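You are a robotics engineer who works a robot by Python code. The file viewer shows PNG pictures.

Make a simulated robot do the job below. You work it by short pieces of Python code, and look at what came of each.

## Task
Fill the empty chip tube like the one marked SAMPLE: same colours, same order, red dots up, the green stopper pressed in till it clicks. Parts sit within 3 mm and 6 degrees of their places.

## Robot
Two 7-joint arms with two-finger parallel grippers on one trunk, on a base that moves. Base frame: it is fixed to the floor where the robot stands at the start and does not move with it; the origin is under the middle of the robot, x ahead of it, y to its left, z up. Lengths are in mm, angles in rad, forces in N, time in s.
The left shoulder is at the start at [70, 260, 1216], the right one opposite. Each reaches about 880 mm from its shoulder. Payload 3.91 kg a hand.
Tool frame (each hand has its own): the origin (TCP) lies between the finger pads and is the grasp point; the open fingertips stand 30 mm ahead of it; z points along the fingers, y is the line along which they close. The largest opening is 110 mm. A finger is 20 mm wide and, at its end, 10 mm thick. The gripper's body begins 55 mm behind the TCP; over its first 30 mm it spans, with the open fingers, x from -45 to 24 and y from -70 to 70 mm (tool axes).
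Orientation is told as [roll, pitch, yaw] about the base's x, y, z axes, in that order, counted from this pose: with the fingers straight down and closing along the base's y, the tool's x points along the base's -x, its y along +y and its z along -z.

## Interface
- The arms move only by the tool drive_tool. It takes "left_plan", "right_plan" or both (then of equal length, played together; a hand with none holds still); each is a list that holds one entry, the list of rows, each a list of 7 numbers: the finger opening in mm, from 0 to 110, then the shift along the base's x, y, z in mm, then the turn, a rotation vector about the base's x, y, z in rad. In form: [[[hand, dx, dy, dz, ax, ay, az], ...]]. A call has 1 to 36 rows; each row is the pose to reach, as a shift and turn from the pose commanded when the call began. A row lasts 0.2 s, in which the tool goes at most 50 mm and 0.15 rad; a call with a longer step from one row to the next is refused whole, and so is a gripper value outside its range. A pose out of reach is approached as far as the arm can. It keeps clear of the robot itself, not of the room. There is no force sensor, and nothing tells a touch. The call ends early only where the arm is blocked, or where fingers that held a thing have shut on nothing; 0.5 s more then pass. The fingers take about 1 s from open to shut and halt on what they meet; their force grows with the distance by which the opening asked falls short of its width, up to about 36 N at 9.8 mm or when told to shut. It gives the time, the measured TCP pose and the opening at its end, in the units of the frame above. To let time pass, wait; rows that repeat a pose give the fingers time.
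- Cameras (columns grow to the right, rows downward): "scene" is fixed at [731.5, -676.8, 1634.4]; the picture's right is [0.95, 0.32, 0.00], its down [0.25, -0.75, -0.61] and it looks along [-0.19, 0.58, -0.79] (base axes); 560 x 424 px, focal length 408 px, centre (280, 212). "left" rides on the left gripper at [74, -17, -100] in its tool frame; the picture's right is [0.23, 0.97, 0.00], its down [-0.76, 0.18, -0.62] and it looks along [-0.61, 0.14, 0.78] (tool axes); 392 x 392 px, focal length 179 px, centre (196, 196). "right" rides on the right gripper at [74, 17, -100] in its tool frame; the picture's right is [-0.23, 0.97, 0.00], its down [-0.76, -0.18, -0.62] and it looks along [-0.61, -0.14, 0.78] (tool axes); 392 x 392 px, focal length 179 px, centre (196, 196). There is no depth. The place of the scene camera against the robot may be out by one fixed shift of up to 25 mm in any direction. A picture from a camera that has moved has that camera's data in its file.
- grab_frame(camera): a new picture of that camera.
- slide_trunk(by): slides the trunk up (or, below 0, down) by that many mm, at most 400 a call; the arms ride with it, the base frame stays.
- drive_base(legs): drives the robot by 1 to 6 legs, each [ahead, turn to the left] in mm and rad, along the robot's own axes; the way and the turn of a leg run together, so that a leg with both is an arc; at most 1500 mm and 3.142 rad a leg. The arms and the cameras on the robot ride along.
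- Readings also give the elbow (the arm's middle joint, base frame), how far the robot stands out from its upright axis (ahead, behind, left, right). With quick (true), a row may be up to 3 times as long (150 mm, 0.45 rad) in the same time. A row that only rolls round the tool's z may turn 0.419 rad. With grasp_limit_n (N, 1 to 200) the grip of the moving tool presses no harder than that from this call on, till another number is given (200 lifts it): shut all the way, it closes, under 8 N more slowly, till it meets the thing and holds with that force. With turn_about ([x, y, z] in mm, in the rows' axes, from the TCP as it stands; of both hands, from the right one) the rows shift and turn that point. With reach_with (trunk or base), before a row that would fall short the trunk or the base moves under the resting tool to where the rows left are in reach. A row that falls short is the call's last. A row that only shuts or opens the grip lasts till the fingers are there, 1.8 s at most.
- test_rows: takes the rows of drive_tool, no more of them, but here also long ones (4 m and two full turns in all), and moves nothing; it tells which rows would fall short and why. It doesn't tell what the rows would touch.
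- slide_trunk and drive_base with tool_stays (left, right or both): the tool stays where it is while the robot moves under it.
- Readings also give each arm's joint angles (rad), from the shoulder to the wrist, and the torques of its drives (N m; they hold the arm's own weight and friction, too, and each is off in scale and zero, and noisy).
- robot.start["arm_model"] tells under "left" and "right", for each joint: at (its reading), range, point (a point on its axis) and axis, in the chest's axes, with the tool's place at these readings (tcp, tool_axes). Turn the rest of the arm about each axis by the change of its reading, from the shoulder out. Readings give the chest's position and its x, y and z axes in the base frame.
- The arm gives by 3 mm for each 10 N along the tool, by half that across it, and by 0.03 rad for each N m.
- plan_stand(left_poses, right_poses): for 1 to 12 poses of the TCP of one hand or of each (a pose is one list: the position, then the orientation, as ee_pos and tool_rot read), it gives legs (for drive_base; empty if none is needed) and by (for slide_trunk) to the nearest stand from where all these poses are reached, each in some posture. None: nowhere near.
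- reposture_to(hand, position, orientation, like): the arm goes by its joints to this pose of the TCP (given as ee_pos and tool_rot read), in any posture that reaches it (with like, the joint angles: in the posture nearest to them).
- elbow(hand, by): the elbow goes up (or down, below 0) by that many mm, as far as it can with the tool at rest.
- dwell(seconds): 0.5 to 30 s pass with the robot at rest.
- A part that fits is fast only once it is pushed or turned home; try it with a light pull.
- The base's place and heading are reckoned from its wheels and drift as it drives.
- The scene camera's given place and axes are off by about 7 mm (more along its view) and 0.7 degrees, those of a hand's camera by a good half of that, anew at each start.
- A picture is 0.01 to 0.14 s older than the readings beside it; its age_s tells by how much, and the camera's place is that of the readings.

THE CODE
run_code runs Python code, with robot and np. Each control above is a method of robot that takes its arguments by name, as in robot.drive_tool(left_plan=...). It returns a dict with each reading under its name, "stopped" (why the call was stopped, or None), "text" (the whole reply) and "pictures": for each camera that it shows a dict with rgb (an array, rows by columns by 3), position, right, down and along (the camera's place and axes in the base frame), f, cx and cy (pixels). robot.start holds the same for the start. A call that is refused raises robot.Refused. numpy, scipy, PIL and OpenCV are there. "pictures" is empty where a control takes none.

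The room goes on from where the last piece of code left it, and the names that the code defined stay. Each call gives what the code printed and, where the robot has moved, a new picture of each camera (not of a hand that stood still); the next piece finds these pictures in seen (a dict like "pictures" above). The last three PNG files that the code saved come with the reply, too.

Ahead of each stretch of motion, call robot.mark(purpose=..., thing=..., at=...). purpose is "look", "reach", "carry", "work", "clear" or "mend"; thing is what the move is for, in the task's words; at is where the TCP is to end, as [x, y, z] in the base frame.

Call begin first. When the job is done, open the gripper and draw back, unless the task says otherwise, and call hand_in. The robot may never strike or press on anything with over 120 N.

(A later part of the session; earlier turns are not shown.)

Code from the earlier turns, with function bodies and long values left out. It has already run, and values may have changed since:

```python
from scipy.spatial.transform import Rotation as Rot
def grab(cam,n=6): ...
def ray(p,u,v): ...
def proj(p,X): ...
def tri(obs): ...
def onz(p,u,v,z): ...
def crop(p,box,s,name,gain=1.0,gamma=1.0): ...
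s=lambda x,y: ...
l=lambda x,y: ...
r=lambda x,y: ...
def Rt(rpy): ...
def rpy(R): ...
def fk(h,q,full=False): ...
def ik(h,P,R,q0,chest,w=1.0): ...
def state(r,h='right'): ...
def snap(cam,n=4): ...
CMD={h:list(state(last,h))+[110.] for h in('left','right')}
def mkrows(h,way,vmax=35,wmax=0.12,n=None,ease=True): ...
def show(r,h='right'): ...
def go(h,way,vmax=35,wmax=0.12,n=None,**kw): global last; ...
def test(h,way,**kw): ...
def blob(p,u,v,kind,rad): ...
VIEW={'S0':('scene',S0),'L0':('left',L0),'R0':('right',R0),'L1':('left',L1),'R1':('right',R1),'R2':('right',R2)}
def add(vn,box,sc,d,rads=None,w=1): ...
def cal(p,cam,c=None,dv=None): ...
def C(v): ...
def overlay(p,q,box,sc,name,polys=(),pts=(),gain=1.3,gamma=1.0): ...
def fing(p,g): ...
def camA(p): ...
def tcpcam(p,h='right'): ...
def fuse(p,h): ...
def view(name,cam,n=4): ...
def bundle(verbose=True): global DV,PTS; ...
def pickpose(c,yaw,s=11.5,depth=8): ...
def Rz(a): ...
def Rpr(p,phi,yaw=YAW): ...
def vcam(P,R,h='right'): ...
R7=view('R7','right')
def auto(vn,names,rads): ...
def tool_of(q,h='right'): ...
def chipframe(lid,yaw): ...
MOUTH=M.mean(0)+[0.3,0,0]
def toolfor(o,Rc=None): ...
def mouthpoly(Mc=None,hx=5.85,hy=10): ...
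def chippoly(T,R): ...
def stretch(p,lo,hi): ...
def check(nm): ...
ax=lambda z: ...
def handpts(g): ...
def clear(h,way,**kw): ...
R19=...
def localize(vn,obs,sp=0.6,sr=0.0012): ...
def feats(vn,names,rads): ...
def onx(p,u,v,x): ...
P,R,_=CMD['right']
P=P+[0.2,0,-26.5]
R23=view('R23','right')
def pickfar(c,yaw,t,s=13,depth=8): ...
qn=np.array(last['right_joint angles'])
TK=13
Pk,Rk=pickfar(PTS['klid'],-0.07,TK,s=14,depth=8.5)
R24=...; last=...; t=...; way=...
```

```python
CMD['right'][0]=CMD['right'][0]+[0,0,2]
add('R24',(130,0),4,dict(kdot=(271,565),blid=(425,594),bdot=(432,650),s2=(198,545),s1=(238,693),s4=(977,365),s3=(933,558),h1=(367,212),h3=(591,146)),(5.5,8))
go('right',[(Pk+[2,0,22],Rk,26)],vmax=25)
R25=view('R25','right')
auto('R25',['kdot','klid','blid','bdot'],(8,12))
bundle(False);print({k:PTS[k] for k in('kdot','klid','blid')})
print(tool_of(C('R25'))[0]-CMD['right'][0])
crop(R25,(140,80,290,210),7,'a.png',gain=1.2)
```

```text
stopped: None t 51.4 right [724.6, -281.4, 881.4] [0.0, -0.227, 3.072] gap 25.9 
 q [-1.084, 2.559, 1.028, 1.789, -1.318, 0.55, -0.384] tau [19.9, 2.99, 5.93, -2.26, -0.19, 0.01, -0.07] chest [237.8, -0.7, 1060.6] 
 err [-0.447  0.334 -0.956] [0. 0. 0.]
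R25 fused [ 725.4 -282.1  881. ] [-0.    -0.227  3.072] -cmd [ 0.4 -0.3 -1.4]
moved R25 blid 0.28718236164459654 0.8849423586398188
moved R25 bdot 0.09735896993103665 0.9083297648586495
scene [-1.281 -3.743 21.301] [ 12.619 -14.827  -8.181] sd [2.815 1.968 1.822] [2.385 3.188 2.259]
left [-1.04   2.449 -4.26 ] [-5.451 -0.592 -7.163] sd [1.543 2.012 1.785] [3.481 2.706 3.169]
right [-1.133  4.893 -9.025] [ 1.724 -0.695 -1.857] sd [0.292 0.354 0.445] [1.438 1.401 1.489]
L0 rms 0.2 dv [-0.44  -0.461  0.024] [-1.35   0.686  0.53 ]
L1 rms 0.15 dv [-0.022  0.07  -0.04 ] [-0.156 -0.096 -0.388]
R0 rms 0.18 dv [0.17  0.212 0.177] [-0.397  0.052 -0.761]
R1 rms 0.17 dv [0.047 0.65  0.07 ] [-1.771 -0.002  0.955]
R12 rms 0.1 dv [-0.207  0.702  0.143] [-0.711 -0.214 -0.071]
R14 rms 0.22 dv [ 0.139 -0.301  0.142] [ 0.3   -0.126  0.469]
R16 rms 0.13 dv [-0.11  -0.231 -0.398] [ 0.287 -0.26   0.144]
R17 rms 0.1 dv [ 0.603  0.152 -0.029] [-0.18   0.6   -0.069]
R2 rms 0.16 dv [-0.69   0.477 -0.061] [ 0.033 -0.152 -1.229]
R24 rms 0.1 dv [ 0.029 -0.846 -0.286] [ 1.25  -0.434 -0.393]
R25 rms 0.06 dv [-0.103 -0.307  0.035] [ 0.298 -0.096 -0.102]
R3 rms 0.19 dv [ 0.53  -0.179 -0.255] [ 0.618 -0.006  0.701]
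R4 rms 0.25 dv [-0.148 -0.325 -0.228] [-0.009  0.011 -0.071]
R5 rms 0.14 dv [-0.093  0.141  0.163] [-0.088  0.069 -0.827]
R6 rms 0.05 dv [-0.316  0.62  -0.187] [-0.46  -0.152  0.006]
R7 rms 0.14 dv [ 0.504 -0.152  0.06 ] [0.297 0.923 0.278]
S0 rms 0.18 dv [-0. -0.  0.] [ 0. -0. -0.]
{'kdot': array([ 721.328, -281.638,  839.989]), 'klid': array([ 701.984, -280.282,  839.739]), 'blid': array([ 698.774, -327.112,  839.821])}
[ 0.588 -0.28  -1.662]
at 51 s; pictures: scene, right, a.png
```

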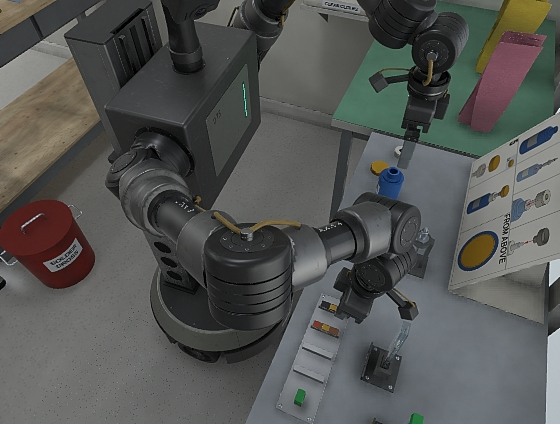

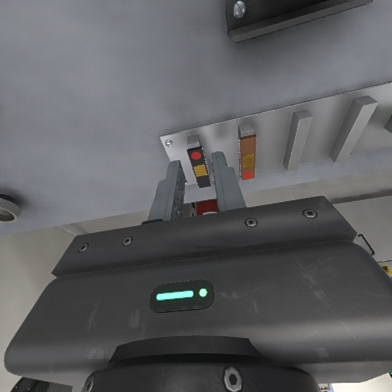

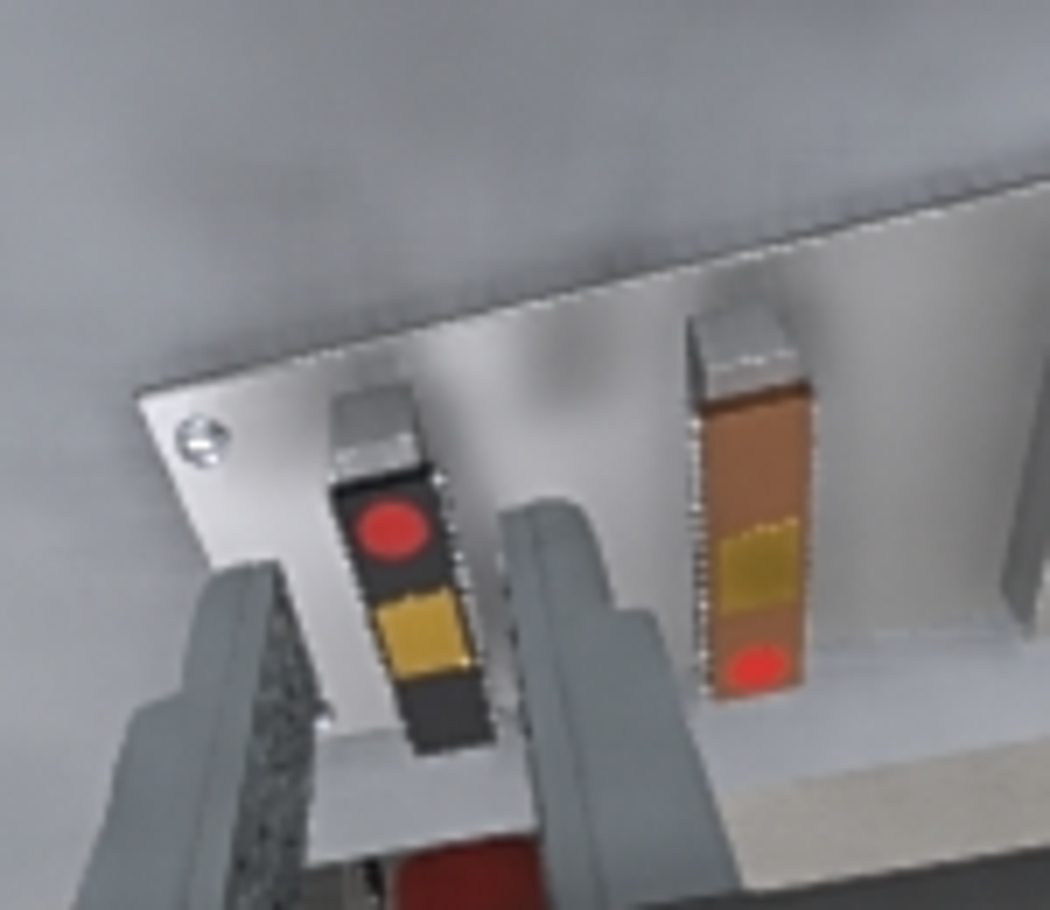

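```python
CMD['right'][0]=CMD['right'][0]+[0,0,-2]
Pk,Rk=pickfar(PTS['klid'],-0.07,TK,s=14,depth=8.5);Pk=Pk+[-0.3,0.3,-0.3]
go('right',[(Pk,Rk,26)],vmax=11)
go('right',[(Pk,Rk,0)],grasp_limit_n=14)
R26=view('R26','right')
q=localize('R26',feats('R26',['blid','bdot'],(8,13)));T26,Rr26=tool_of(q)
uk=[blob(R26,*proj(q,PTS['kdot']),'red',8),blob(R26,*proj(q,PTS['klid']),'gold',12)]
kd=onz(q,*uk[0],PTS['kdot'][2]);kl=onz(q,*uk[1],PTS['klid'][2]);print(np.array(uk),kd-PTS['kdot'],kl-PTS['klid'],onx(q,*uk[0],PTS['kdot'][0]),onx(q,*uk[1],PTS['klid'][0]))
lid=PTS['klid']+[0,(kd-PTS['kdot'])[1],0]
o,Rc=chipframe(lid,np.pi-0.07)
HO,HR=Rr26.T@(o-T26),Rr26.T@Rc;print(HO,HR)
overlay(stretch(R26,10,200),q,(175,145,230,210),16,'a.png',chippoly(T26,Rr26),gain=1)
# purple, with today's calibration, for comparison
q6=C('R6');T6,Rr6=tool_of(q6);o,Rc=chipframe(PTS['plid']+[0,0.6,0],-0.071);h6=Rr6.T@(o-T6);T12,R12_=tool_of(C('R12'))
M=np.array([PTS[k] for k in('tFL','tBL','tBR','tFR')]);print(h6,T12+R12_@h6-M.mean(0),M.mean(0))
```

```text
stopped: None t 52.3 right [722.5, -281.2, 861.3] [0.001, -0.225, 3.073] gap 25.9 
 q [-1.101, 2.562, 0.993, 1.81, -1.264, 0.518, -0.36] tau [19.39, 1.75, 6.5, -2.28, -0.2, 0.03, -0.06] chest [237.8, -0.5, 1060.3] 
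 err [0.119 0.234 1.13 ] [-0.001 -0.002  0.002]
stopped: None t 53.5 right [721.6, -282.2, 862.0] [0.0, -0.227, 3.073] gap 14.9 
 q [-1.1, 2.559, 0.991, 1.81, -1.264, 0.52, -0.361] tau [19.34, 2.12, 6.3, -2.22, -0.25, 0.07, -0.1] chest [237.9, -0.8, 1060.3] 
 err [-0.781 -0.766  1.83 ] [0.    0.    0.001]
R26 fused [ 722.2 -282.5  862.1] [ 0.    -0.227  3.073] -cmd [-0.2 -1.1  2. ]
R26 dv [-0.31  -0.146  0.13   0.    -0.    -0.   ] rms 0.06056002487548229
[[196.855 167.351]
 [200.852 182.411]] [-0.707 -0.667  0.   ] [-0.407 -0.209  0.   ] [ 721.328 -282.472  840.793] [ 701.984 -280.578  840.129]
[-38.718   0.104  35.494] [[ 0.225  0.001  0.974]
 [ 0.    -1.     0.001]
 [ 0.974 -0.    -0.225]]
[-32.732   0.166  44.445] [ -0.515   0.895 -22.671] [ 821.512 -362.67  1016.234]
at 54 s; pictures: scene, right, a.png
```

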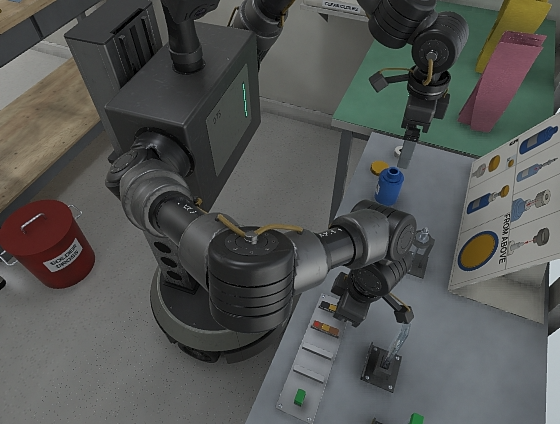

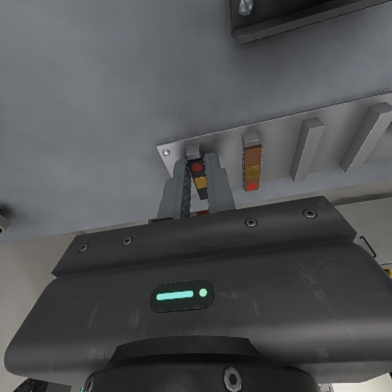

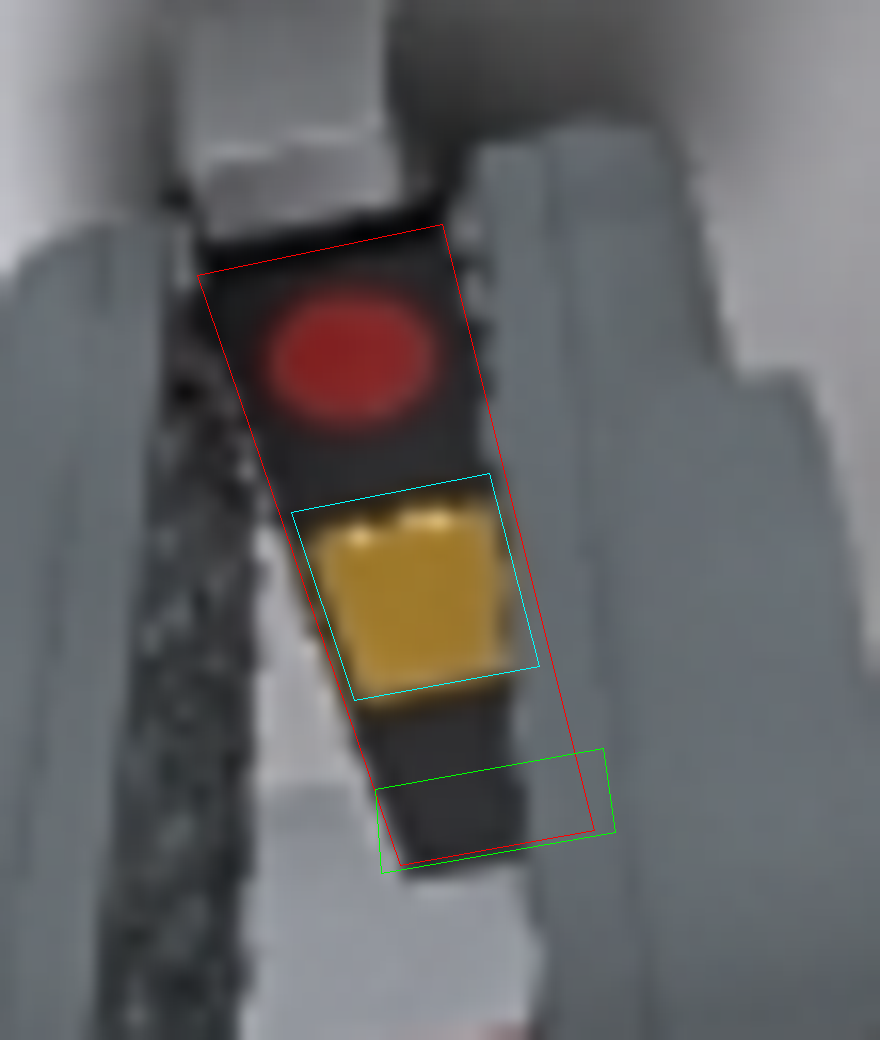

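```python
HO=HO+HR@np.array([-0.55,0,0])
MOUTH=M.mean(0)+[0.1,0,-0.1]
P,R=toolfor(MOUTH+[0,0,8]);print(P,rpy(R))
way=[(Pk+[0,0,25],Rk,0),([716,-295,960],Rpr(8,180),0),([742,-335,1040],Rpr(42,180),0),([775,-357,1076],Rpr(66,180),0),(P,R,0)]
clear('right',way,wmax=0.13);t=test('right',way,wmax=0.13)
if 'short' not in t['text']:
    robot.mark(purpose="carry",thing="black chip",at=list(P-[0,0,30]))
    go('right',way,wmax=0.13)
def check(nm,box=(175,150,230,215),sc=16):
    p=view(nm,'right');s_=snap('scene');VIEW['S'+nm]=('scene',s_)
    q=cal(p,'right');T,R=tool_of(q)
    overlay(stretch(p,10,180),q,box,sc,'a.png',[mouthpoly()]+chippoly(T,R),gain=1)
    overlay(stretch(s_,20,160),C('S0'),(385,295,430,350),18,'b.png',[mouthpoly()]+chippoly(T,R),gain=1)
    crop(stretch(p,10,180),box,sc,'c.png')
    print('chip end - mouth',T+R@HO-MOUTH,Rot.from_matrix(R@HR).as_euler('xyz'))
    return p
R27=check('R27')
```

```text
[ 796.354 -360.748 1069.841] [0.005 1.344 3.076]
clearance tube,sample,holder,tray:
 [[ 15.  15.  24.  50.  77.  78.  66.  55.  47.  46.  45.  42.  39.  37.]
 [140. 147. 149. 155. 159. 159. 158. 159. 148. 137. 128. 121. 112. 109.]
 [ 68.  73.  85. 101. 116. 132. 144. 156. 168. 183. 197. 205. 205. 196.]
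 [ 24.  54.  82. 105. 125. 143. 161. 177. 193. 209. 224. 232. 224. 216.]]
14 rows: every row is in reach
stopped: None t 56.8 right [797.3, -362.3, 1071.5] [0.002, 1.343, 3.073] gap 14.8 
 q [-0.731, 2.11, 0.972, 2.386, -0.995, -0.918, -0.368] tau [12.24, 8.48, 6.98, -3.1, 0.54, -0.83, -0.16] chest [237.7, -1.2, 1060.4] 
 err [ 0.946 -1.552  1.659] [ 0.001  0.001 -0.001]
R27 fused [ 797.1 -362.2 1071.6] [0.001 1.342 3.073] -cmd [ 0.8 -1.5  1.8]
chip end - mouth [ 0.706 -1.436  9.706] [ 0.001  0.002 -0.07 ]
at 57 s; pictures: scene, right, a.png, b.png, c.png
```

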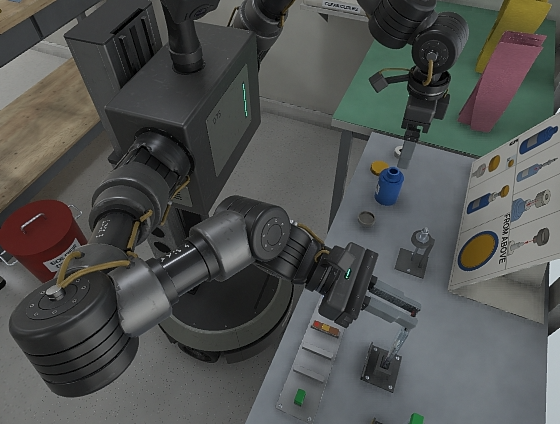

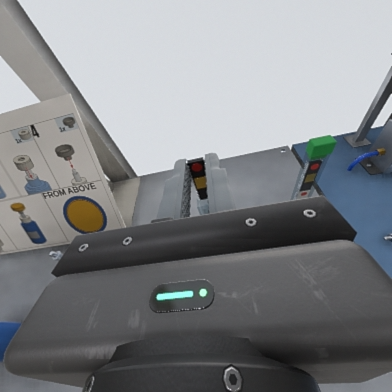

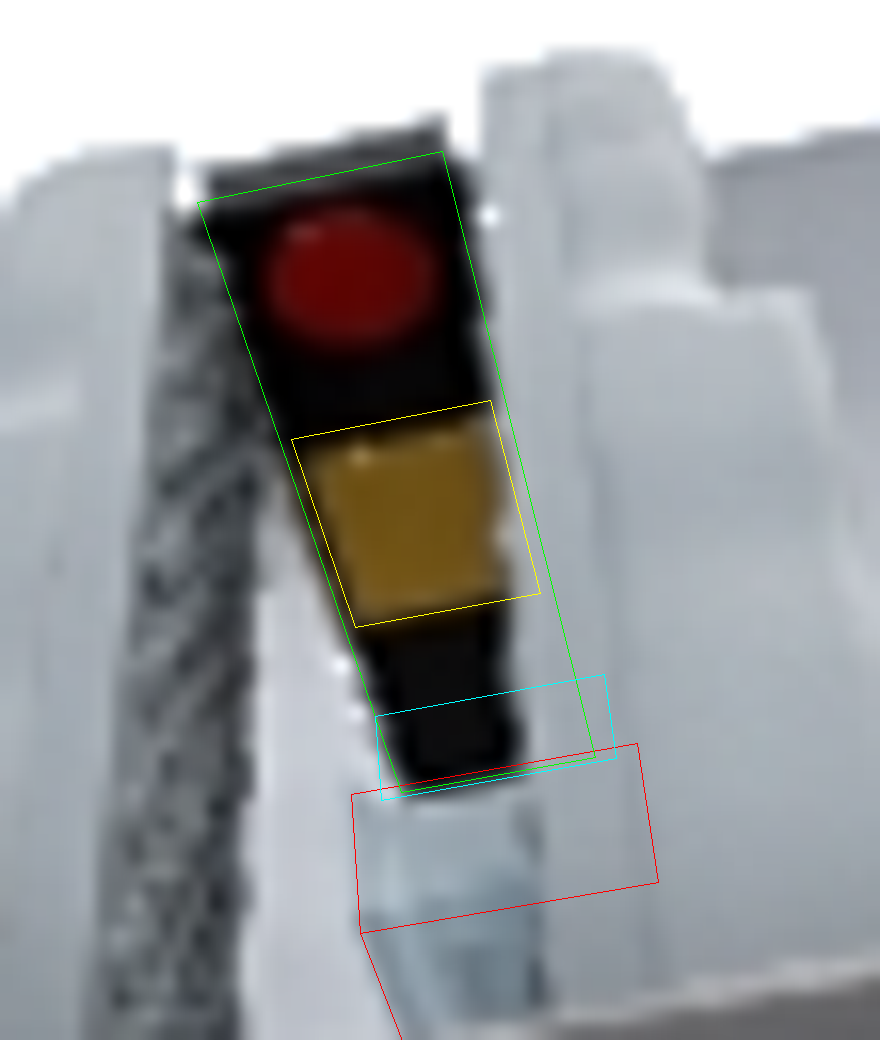

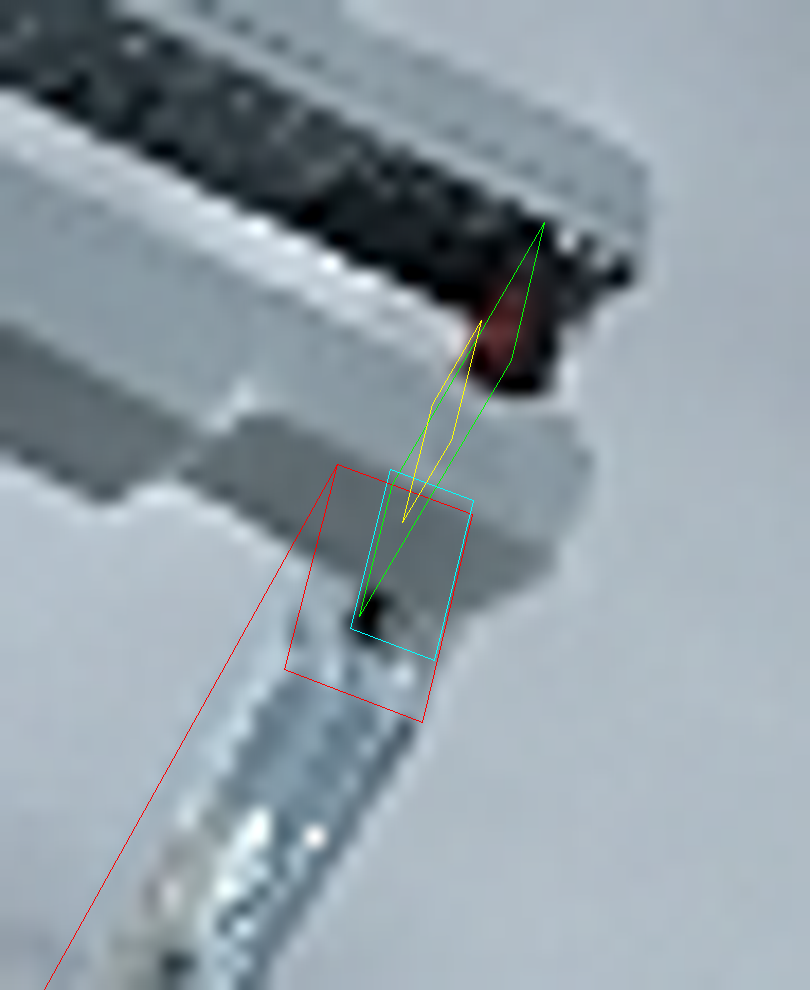

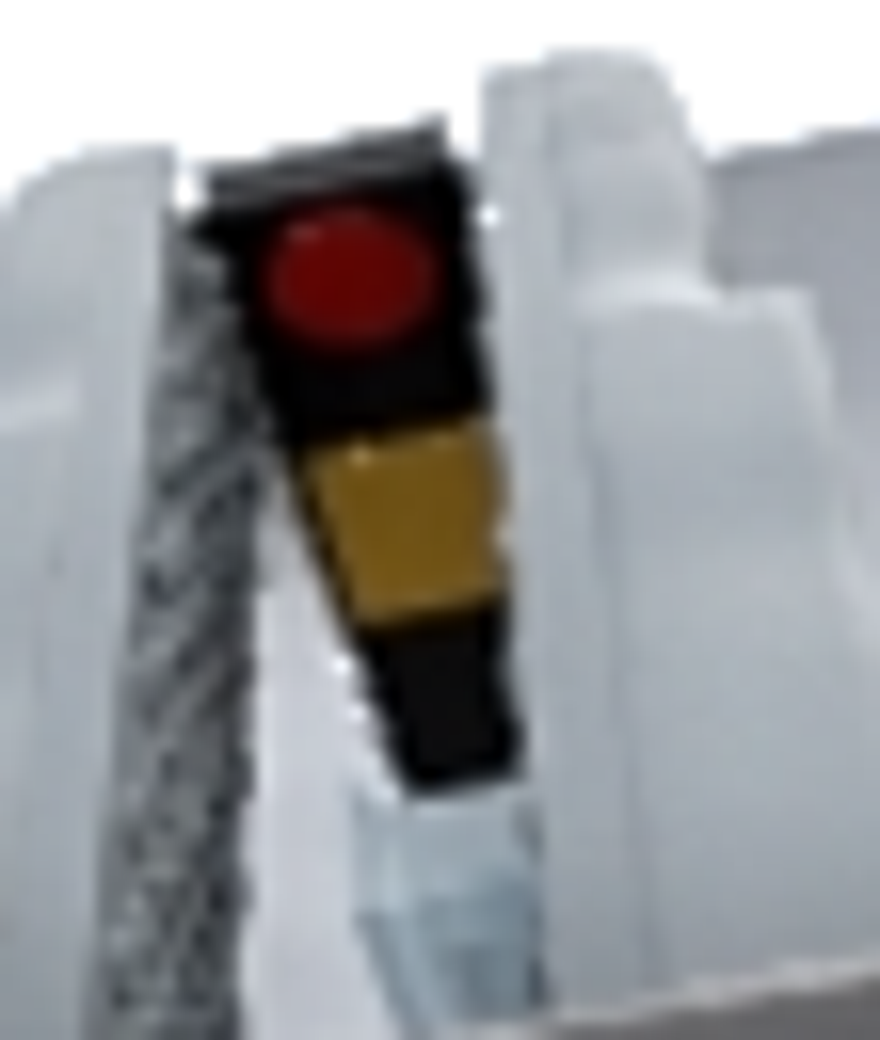

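```python
P,R,_=CMD['right'];P=P+[-0.3,1.5,-7]
go('right',[(P,R,0)],vmax=4)
R28=check('R28')
```

```text
stopped: None t 57.6 right [795.8, -358.6, 1064.2] [0.002, 1.34, 3.077] gap 14.8 
 q [-0.77, 2.108, 0.998, 2.393, -1.012, -0.939, -0.36] tau [12.68, 7.72, 6.55, -3.15, 0.46, -0.83, -0.11] chest [238.1, -1.1, 1060.4] 
 err [-0.254  0.648  1.359] [0.001 0.004 0.003]
R28 fused [ 796.5 -359.4 1064.6] [0.003 1.339 3.077] -cmd [ 0.4 -0.1  1.8]
chip end - mouth [-0.091  1.465  2.645] [ 0.     0.005 -0.068]
at 58 s; pictures: scene, right, a.png, b.png, c.png
```

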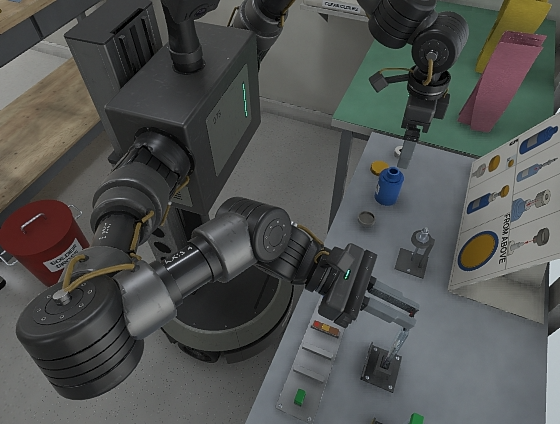

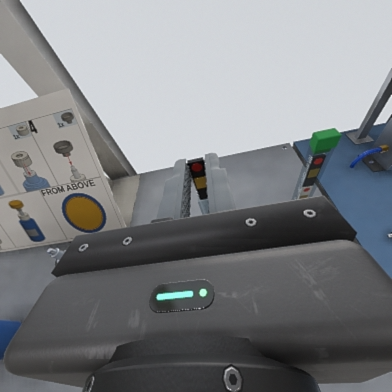

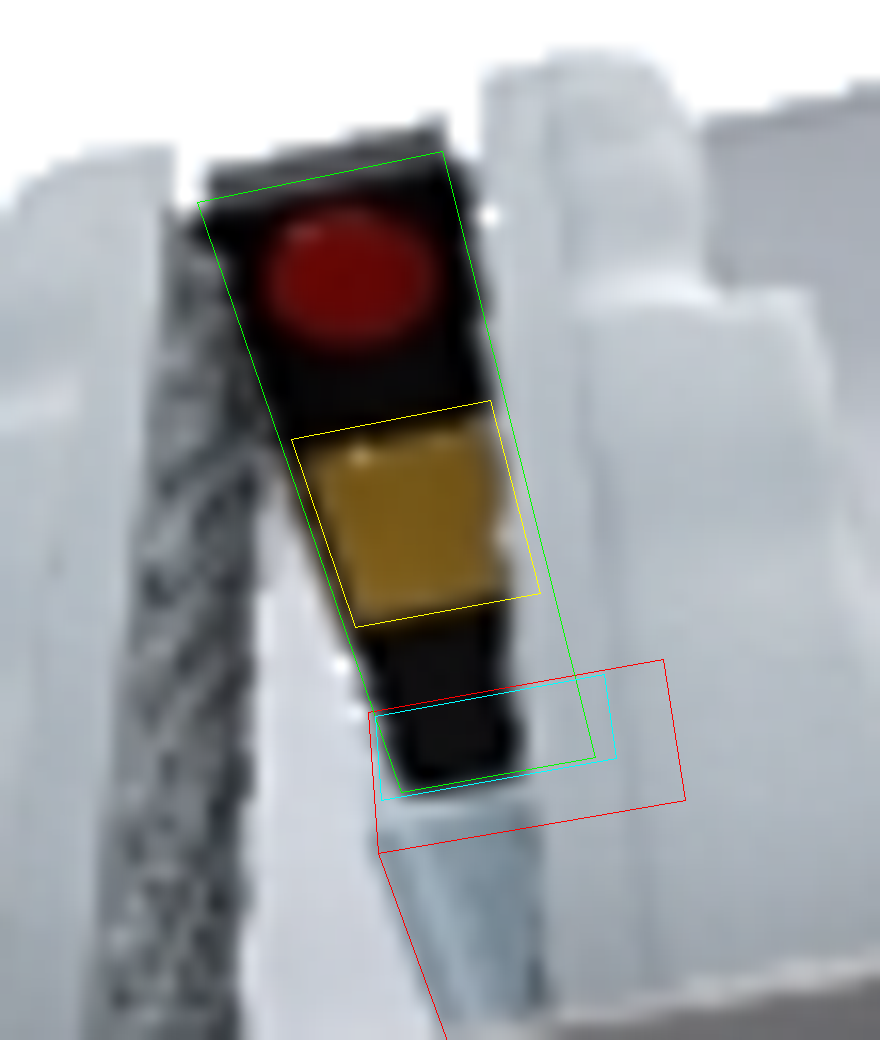

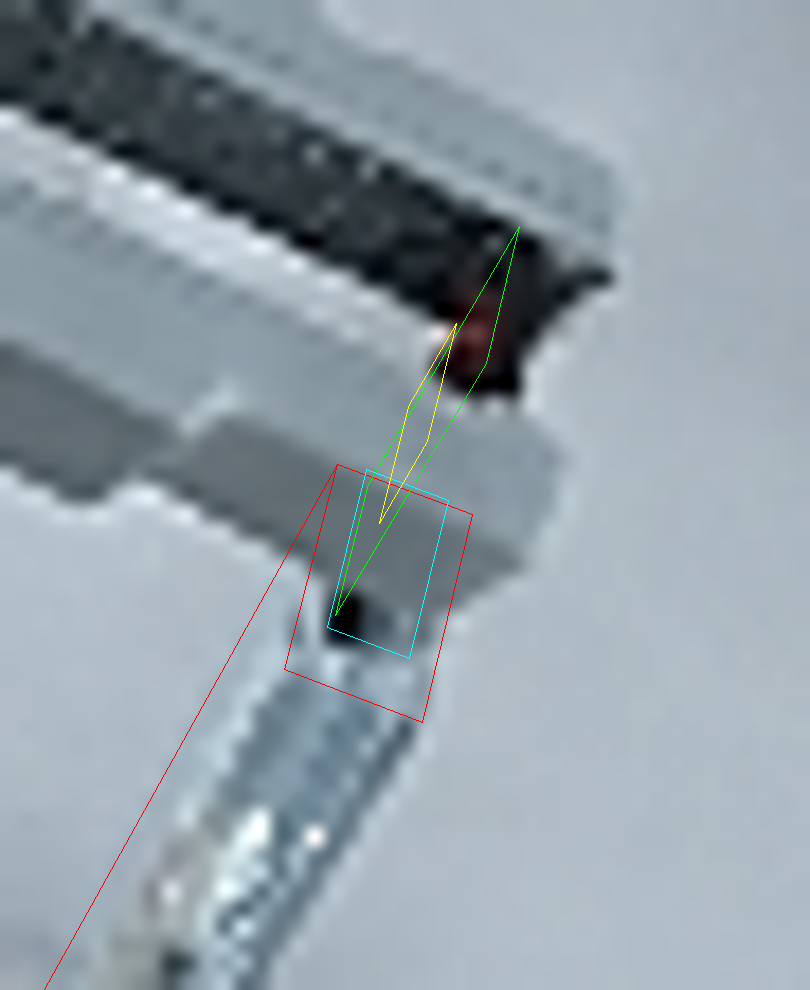

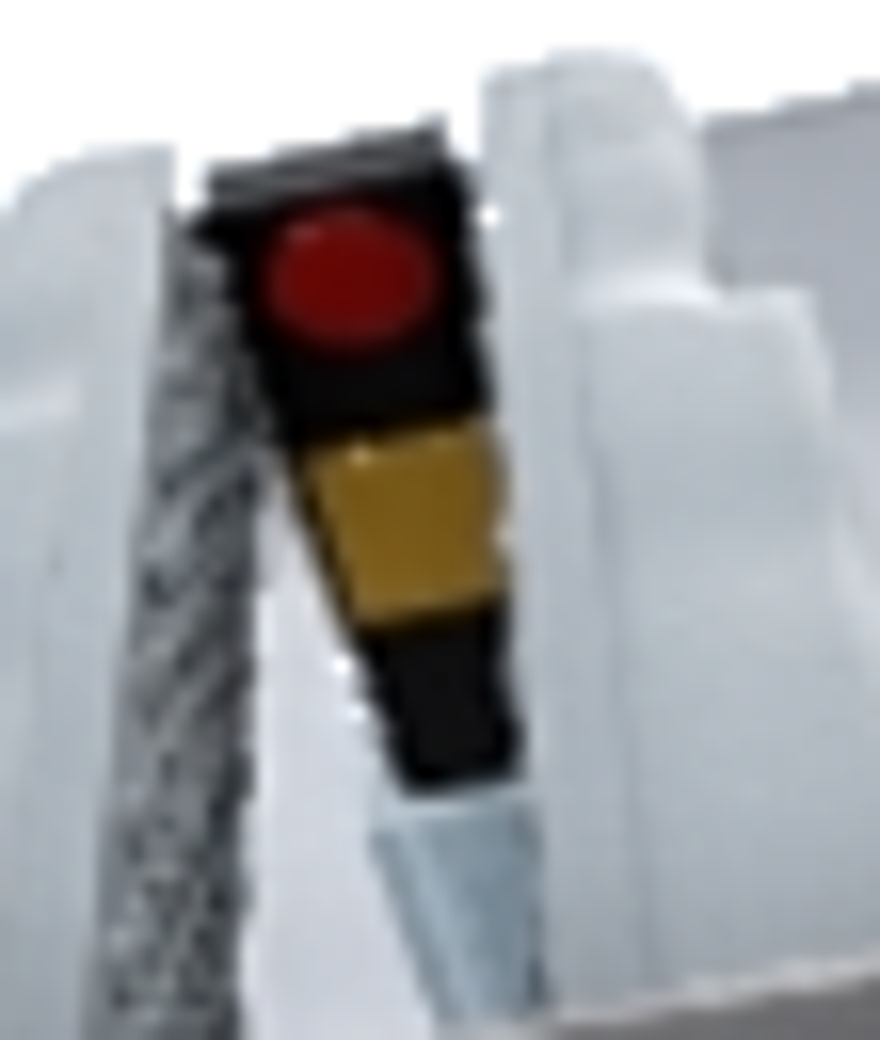

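```python
P,R,_=CMD['right']
last=robot.drive_tool(right_plan=[[[0,0.1,-0.7,-0.6,0,0,0],[0,0.1,-0.7,-2,0,0,0],[0,0.1,-0.7,-4.5,0,0,0],[0,0.1,-0.7,-7,0,0,0]]])
CMD['right'][0]=P+[0.1,-0.7,-7];show(last)
R29=check('R29')
```

```text
stopped: None t 58.7 right [795.8, -361.3, 1058.0] [0.002, 1.339, 3.075] gap 14.8 
 q [-0.787, 2.096, 0.995, 2.396, -0.99, -0.958, -0.382] tau [11.91, 7.87, 6.79, -2.47, 0.55, -0.97, -0.17] chest [237.9, -1.0, 1060.2] 
 err [-0.354 -1.352  2.159] [0.001 0.005 0.001]
R29 fused [ 796.4 -361.6 1058. ] [0.002 1.339 3.075] -cmd [ 0.2 -1.6  2.1]
chip end - mouth [-0.216 -0.742 -4.01 ] [ 0.001  0.005 -0.068]
at 59 s; pictures: scene, right, a.png, b.png, c.png
```

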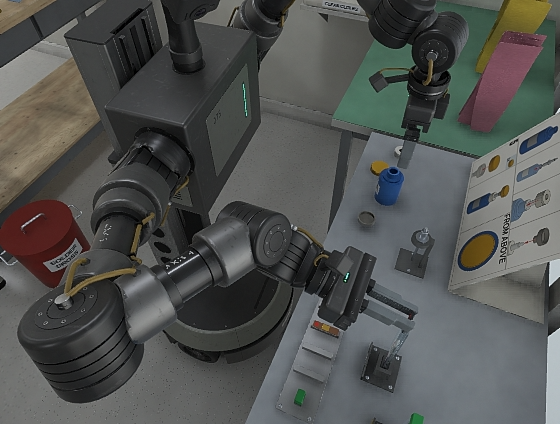

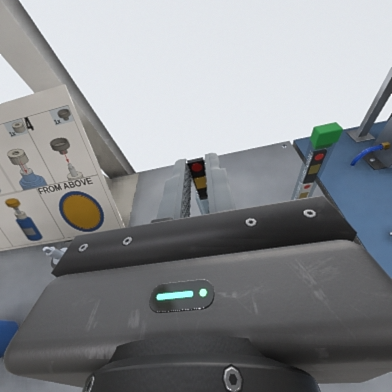

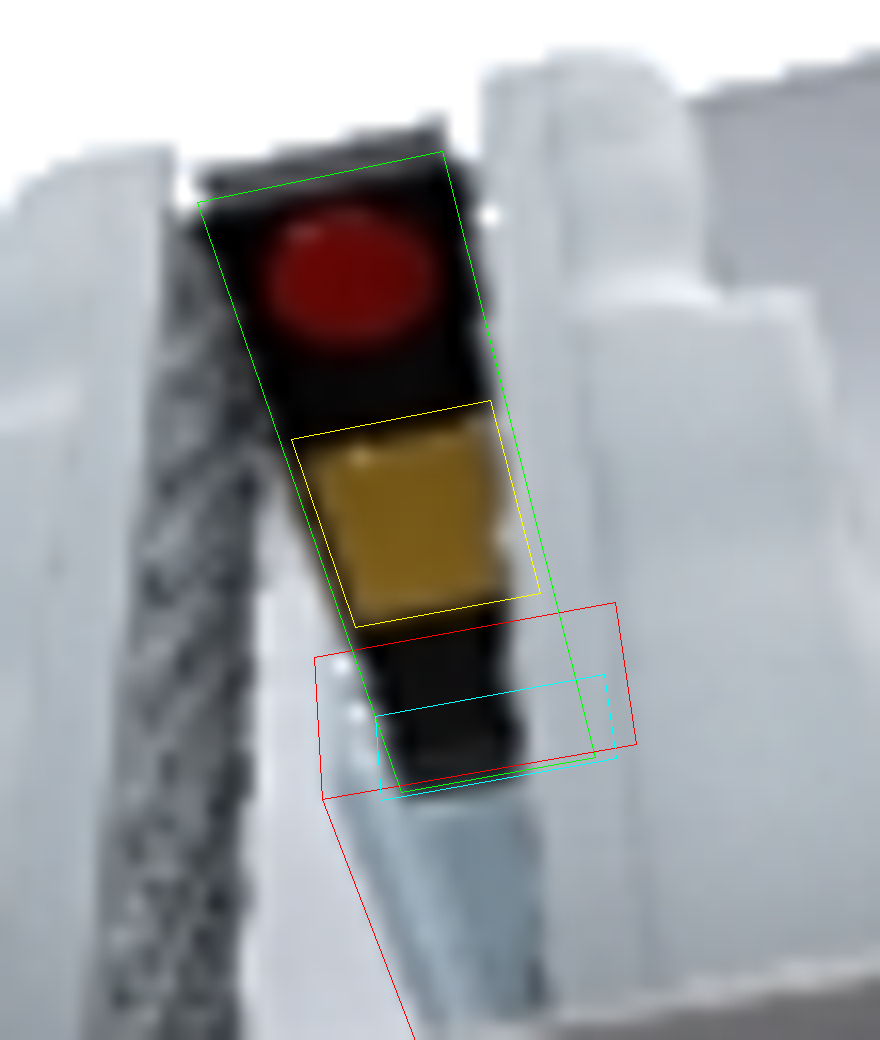

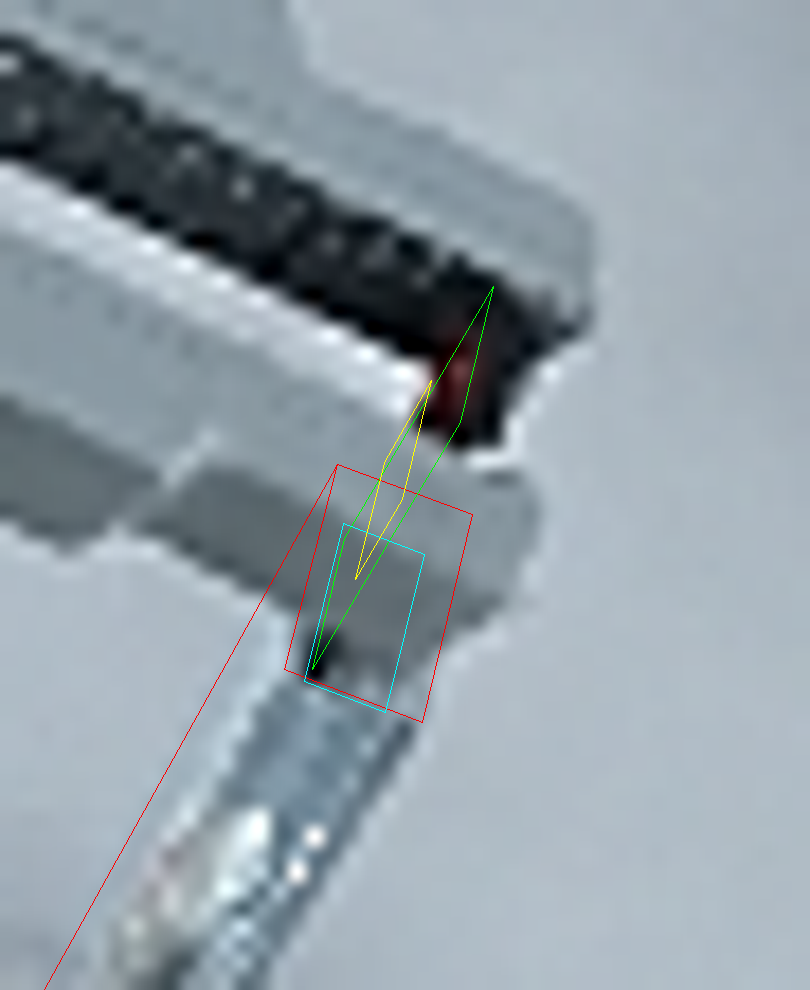

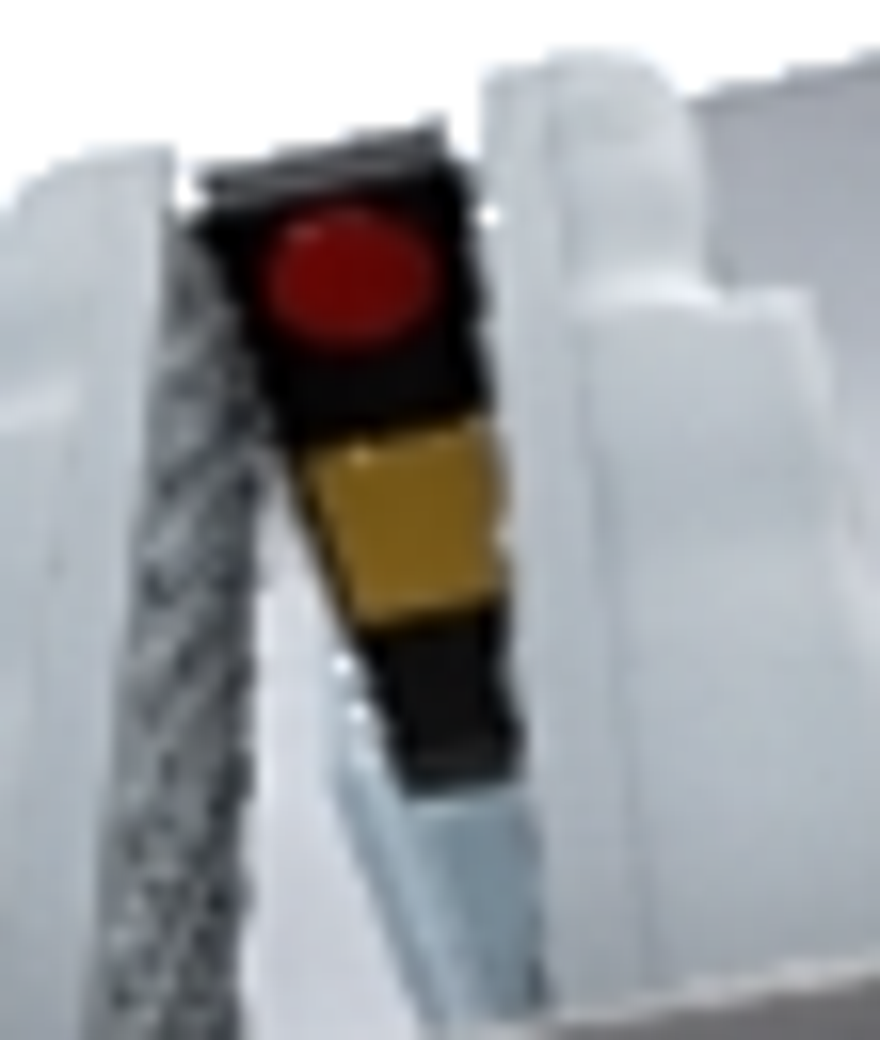

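```python
P,R,_=CMD['right'];P=P+[0.2,0,-17]
go('right',[(P,R,0)],vmax=6)
R30=view('R30','right')
sh=np.array([blob(R30,*uk[0],'red',8),blob(R30,*uk[1],'gold',12)])-np.array([blob(R29,*uk[0],'red',8),blob(R29,*uk[1],'gold',12)]);print(sh)
crop(stretch(R30,10,180),(175,150,230,215),14,'a.png')
if np.abs(sh).max()<0.8:
    robot.mark(purpose="clear",thing="black chip",at=list(P))
    go('right',[(P,R,32)])
    R31=view('R31','right');crop(R31,(170,90,380,230),5,'b.png',gain=1.3)
```

```text
stopped: None t 59.9 right [794.9, -358.8, 1040.0] [-0.007, 1.348, 3.063] gap 14.8 
 q [-0.845, 2.082, 0.99, 2.405, -0.929, -1.023, -0.433] tau [12.11, 7.44, 7.0, -2.71, 0.55, -0.82, -0.14] chest [237.8, -0.8, 1060.3] 
 err [-1.454  1.148  1.159] [ 0.002 -0.004 -0.002]
R30 fused [ 795.7 -359.7 1040.8] [-0.005  1.348  3.066] -cmd [-0.7  0.2  2. ]
[[ 0.01   0.002]
 [-0.058 -0.348]]
stopped: None t 60.7 right [795.2, -359.1, 1039.7] [-0.009, 1.348, 3.063] gap 31.9 
 q [-0.848, 2.079, 0.991, 2.403, -0.925, -1.021, -0.44] tau [12.34, 7.49, 6.73, -2.43, 0.52, -0.87, -0.1] chest [237.9, -0.8, 1060.2] 
 err [-1.154  0.848  0.859] [ 0.003 -0.004  0.   ]
R31 fused [ 796.  -360.1 1040.5] [-0.007  1.348  3.066] -cmd [-0.4 -0.1  1.7]
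at 61 s; pictures: scene, right, a.png, b.png
```

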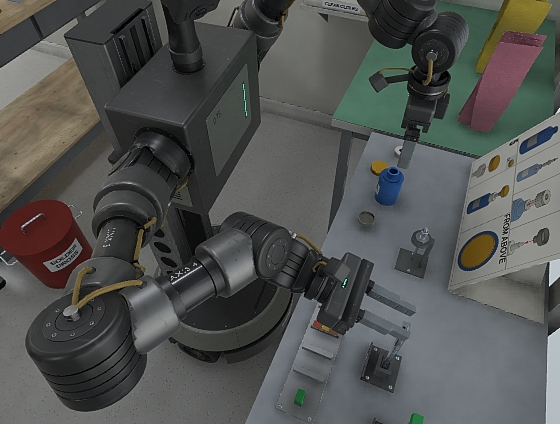

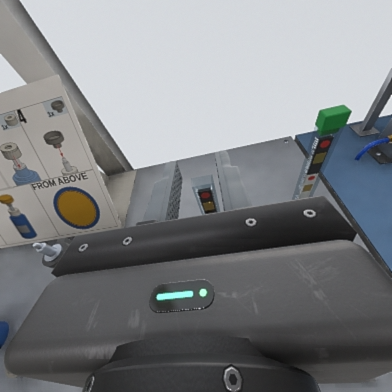

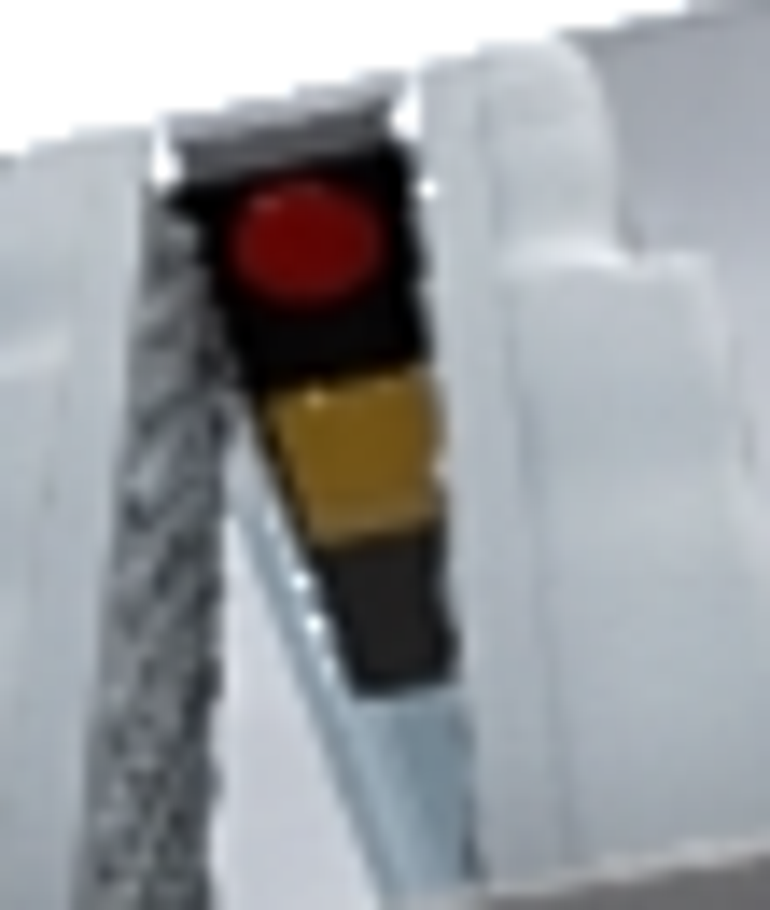

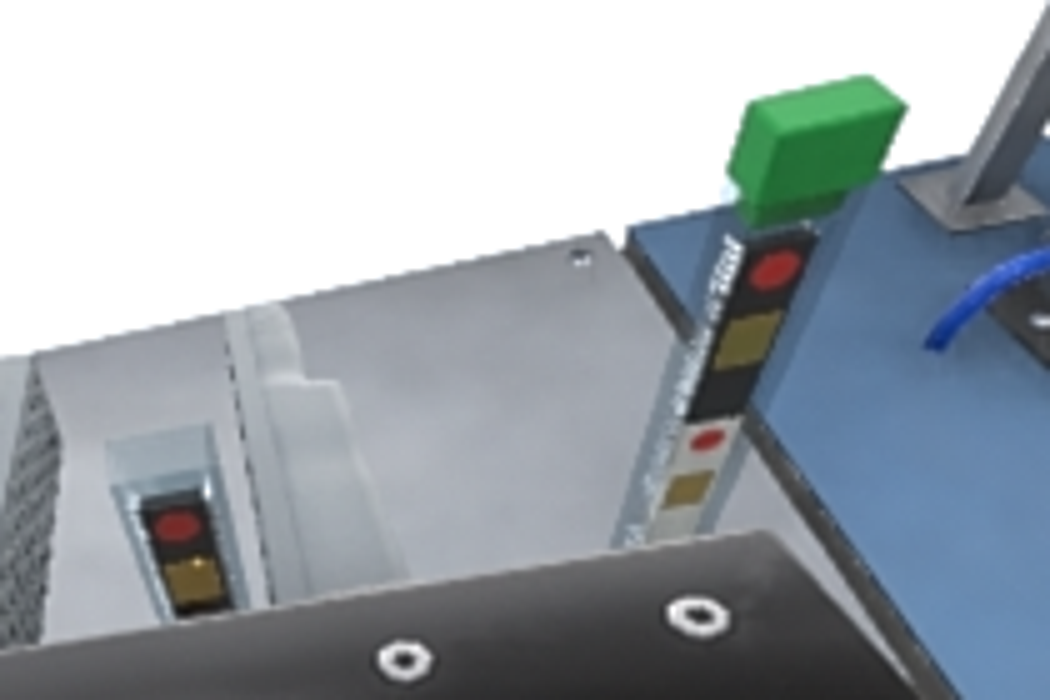

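```python
add('R31',(170,90),5,dict(vkdot=(774,269),vklid=(746,340),vwdot=(707,439),vwlid=(687,490)),(7,10))
add('R23',(170,70),5,dict(vkdot=(771,296),vklid=(730,356),vwdot=(677,436),vwlid=(653,475),m2=(465,562)),(6,8))
add('R8',(200,100),6,dict(vkdot=(665,299),vklid=(634,351),vwdot=(583,422),vwlid=(561,458),m2=(367,537)),(6,8))
add('R31',(170,90),5,dict(tBL=(105,444),tBR=(213,423),tFR=(222,467),tFL=(109,488)),w=0.5)
add('R23',(170,70),5,dict(tBL=(100,524),tBR=(204,503),tFL=(105,579),h2=(157,715)),w=0.5)
bundle(False);print({k:PTS[k].round(1) for k in PTS if k[0] in'vt'})
M=np.array([PTS[k] for k in('tFL','tBL','tBR','tFR')]);print(M.mean(0))
q=C('R31');print('our black dot',onx(q,*blob(R31,170+177/5,90+526/5,'red',7),M.mean(0)[0]-3.2))
G=np.array([onz(C('R17'),125+x/12,y/12,847) for x,y in((262,172),(540,70),(683,670),(425,750))]);print(G,G.mean(0),[np.linalg.norm(G[i]-G[i-1]).round(1) for i in range(4)],np.arctan2(*((G[2]+G[3]-G[0]-G[1])[:2])))
crop(R31,(305,100,360,155),18,'a.png',gain=1.6)
crop(R19,(88,150,138,200),18,'b.png',gain=1.6)
crop(R24,(325,100,385,145),16,'c.png',gain=1.4)
```

```text
moved R23 vklid -0.7426463305933453 0.49299461886369045
moved R8 vwdot 0.8030224768343714 -1.9922788266563032
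scene [-1.871 -3.468 20.538] [ 13.273 -14.125  -8.075] sd [2.544 1.904 1.672] [2.295 2.861 2.024]
left [-0.969  2.685 -4.712] [-6.045 -0.654 -6.682] sd [1.526 2.017 1.754] [3.511 2.643 3.084]
right [-1.178  4.966 -9.338] [ 1.311 -0.839 -1.289] sd [0.267 0.341 0.405] [1.339 1.098 1.325]
L0 rms 0.21 dv [-0.307 -0.5   -0.345] [-1.32   0.918  0.591]
L1 rms 0.15 dv [-0.022  0.076 -0.037] [-0.181 -0.12  -0.378]
R0 rms 0.18 dv [ 0.215 -0.006  0.079] [-0.272  0.092 -0.782]
R1 rms 0.17 dv [ 0.035  0.609 -0.005] [-1.63   0.016  0.922]
R12 rms 0.1 dv [0.011 0.375 0.072] [-0.455 -0.124  0.   ]
R14 rms 0.22 dv [ 0.154 -0.287  0.21 ] [ 0.289 -0.092  0.442]
R16 rms 0.13 dv [-0.083 -0.187 -0.351] [ 0.246 -0.238  0.15 ]
R17 rms 0.1 dv [ 0.653  0.101 -0.031] [-0.125  0.638 -0.079]
R2 rms 0.16 dv [-0.696  0.558 -0.065] [ 0.007 -0.162 -1.229]
R23 rms 0.27 dv [-0.394  0.006 -0.607] [ 0.521  0.204 -0.518]
R24 rms 0.1 dv [ 0.017 -0.908 -0.304] [ 1.334 -0.49  -0.466]
R25 rms 0.06 dv [-0.112 -0.317  0.052] [ 0.315 -0.104 -0.147]
R3 rms 0.19 dv [ 0.538 -0.122 -0.236] [ 0.565 -0.03   0.689]
R31 rms 0.21 dv [0.336 0.438 0.209] [-0.673  0.312  0.351]
R4 rms 0.26 dv [-0.12  -0.315 -0.166] [-0.028  0.025 -0.083]
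R5 rms 0.14 dv [-0.058  0.139  0.23 ] [-0.093  0.055 -0.838]
R6 rms 0.05 dv [-0.283  0.617 -0.119] [-0.468 -0.157 -0.011]
R7 rms 0.14 dv [ 0.366 -0.387 -0.041] [0.425 0.747 0.417]
R8 rms 0.22 dv [-0.38   0.323  0.271] [-0.631 -0.668  0.209]
S0 rms 0.19 dv [-0. -0.  0.] [ 0. -0. -0.]
{'tBL': array([ 828.3, -353.1, 1016.5]), 'tBR': array([ 826.6, -373.6, 1016.7]), 'tFL': array([ 816.3, -352.2, 1016.6]), 'tFR': array([ 814.9, -373.1, 1016.8]), 'vkdot': array([ 849. , -495.1,  998.3]), 'vklid': array([ 848.9, -494.7,  979.1]), 'vpdot': array([ 849.2, -495.2,  893.5]), 'vwdot': array([ 855.7, -501.3,  937.1]), 'vwlid': array([ 849.2, -495.1,  926.3])}
[ 821.526 -362.965 1016.667]
our black dot [ 818.326 -362.061  998.661]
[[ 694.611 -478.864  847.   ]
 [ 681.061 -478.081  847.   ]
 [ 682.231 -456.001  847.   ]
 [ 696.312 -456.917  847.   ]] [ 688.554 -467.466  847.   ] [np.float64(22.0), np.float64(13.6), np.float64(22.1), np.float64(14.1)] 0.06512563638420252
at 61 s; pictures: a.png, b.png, c.png
```

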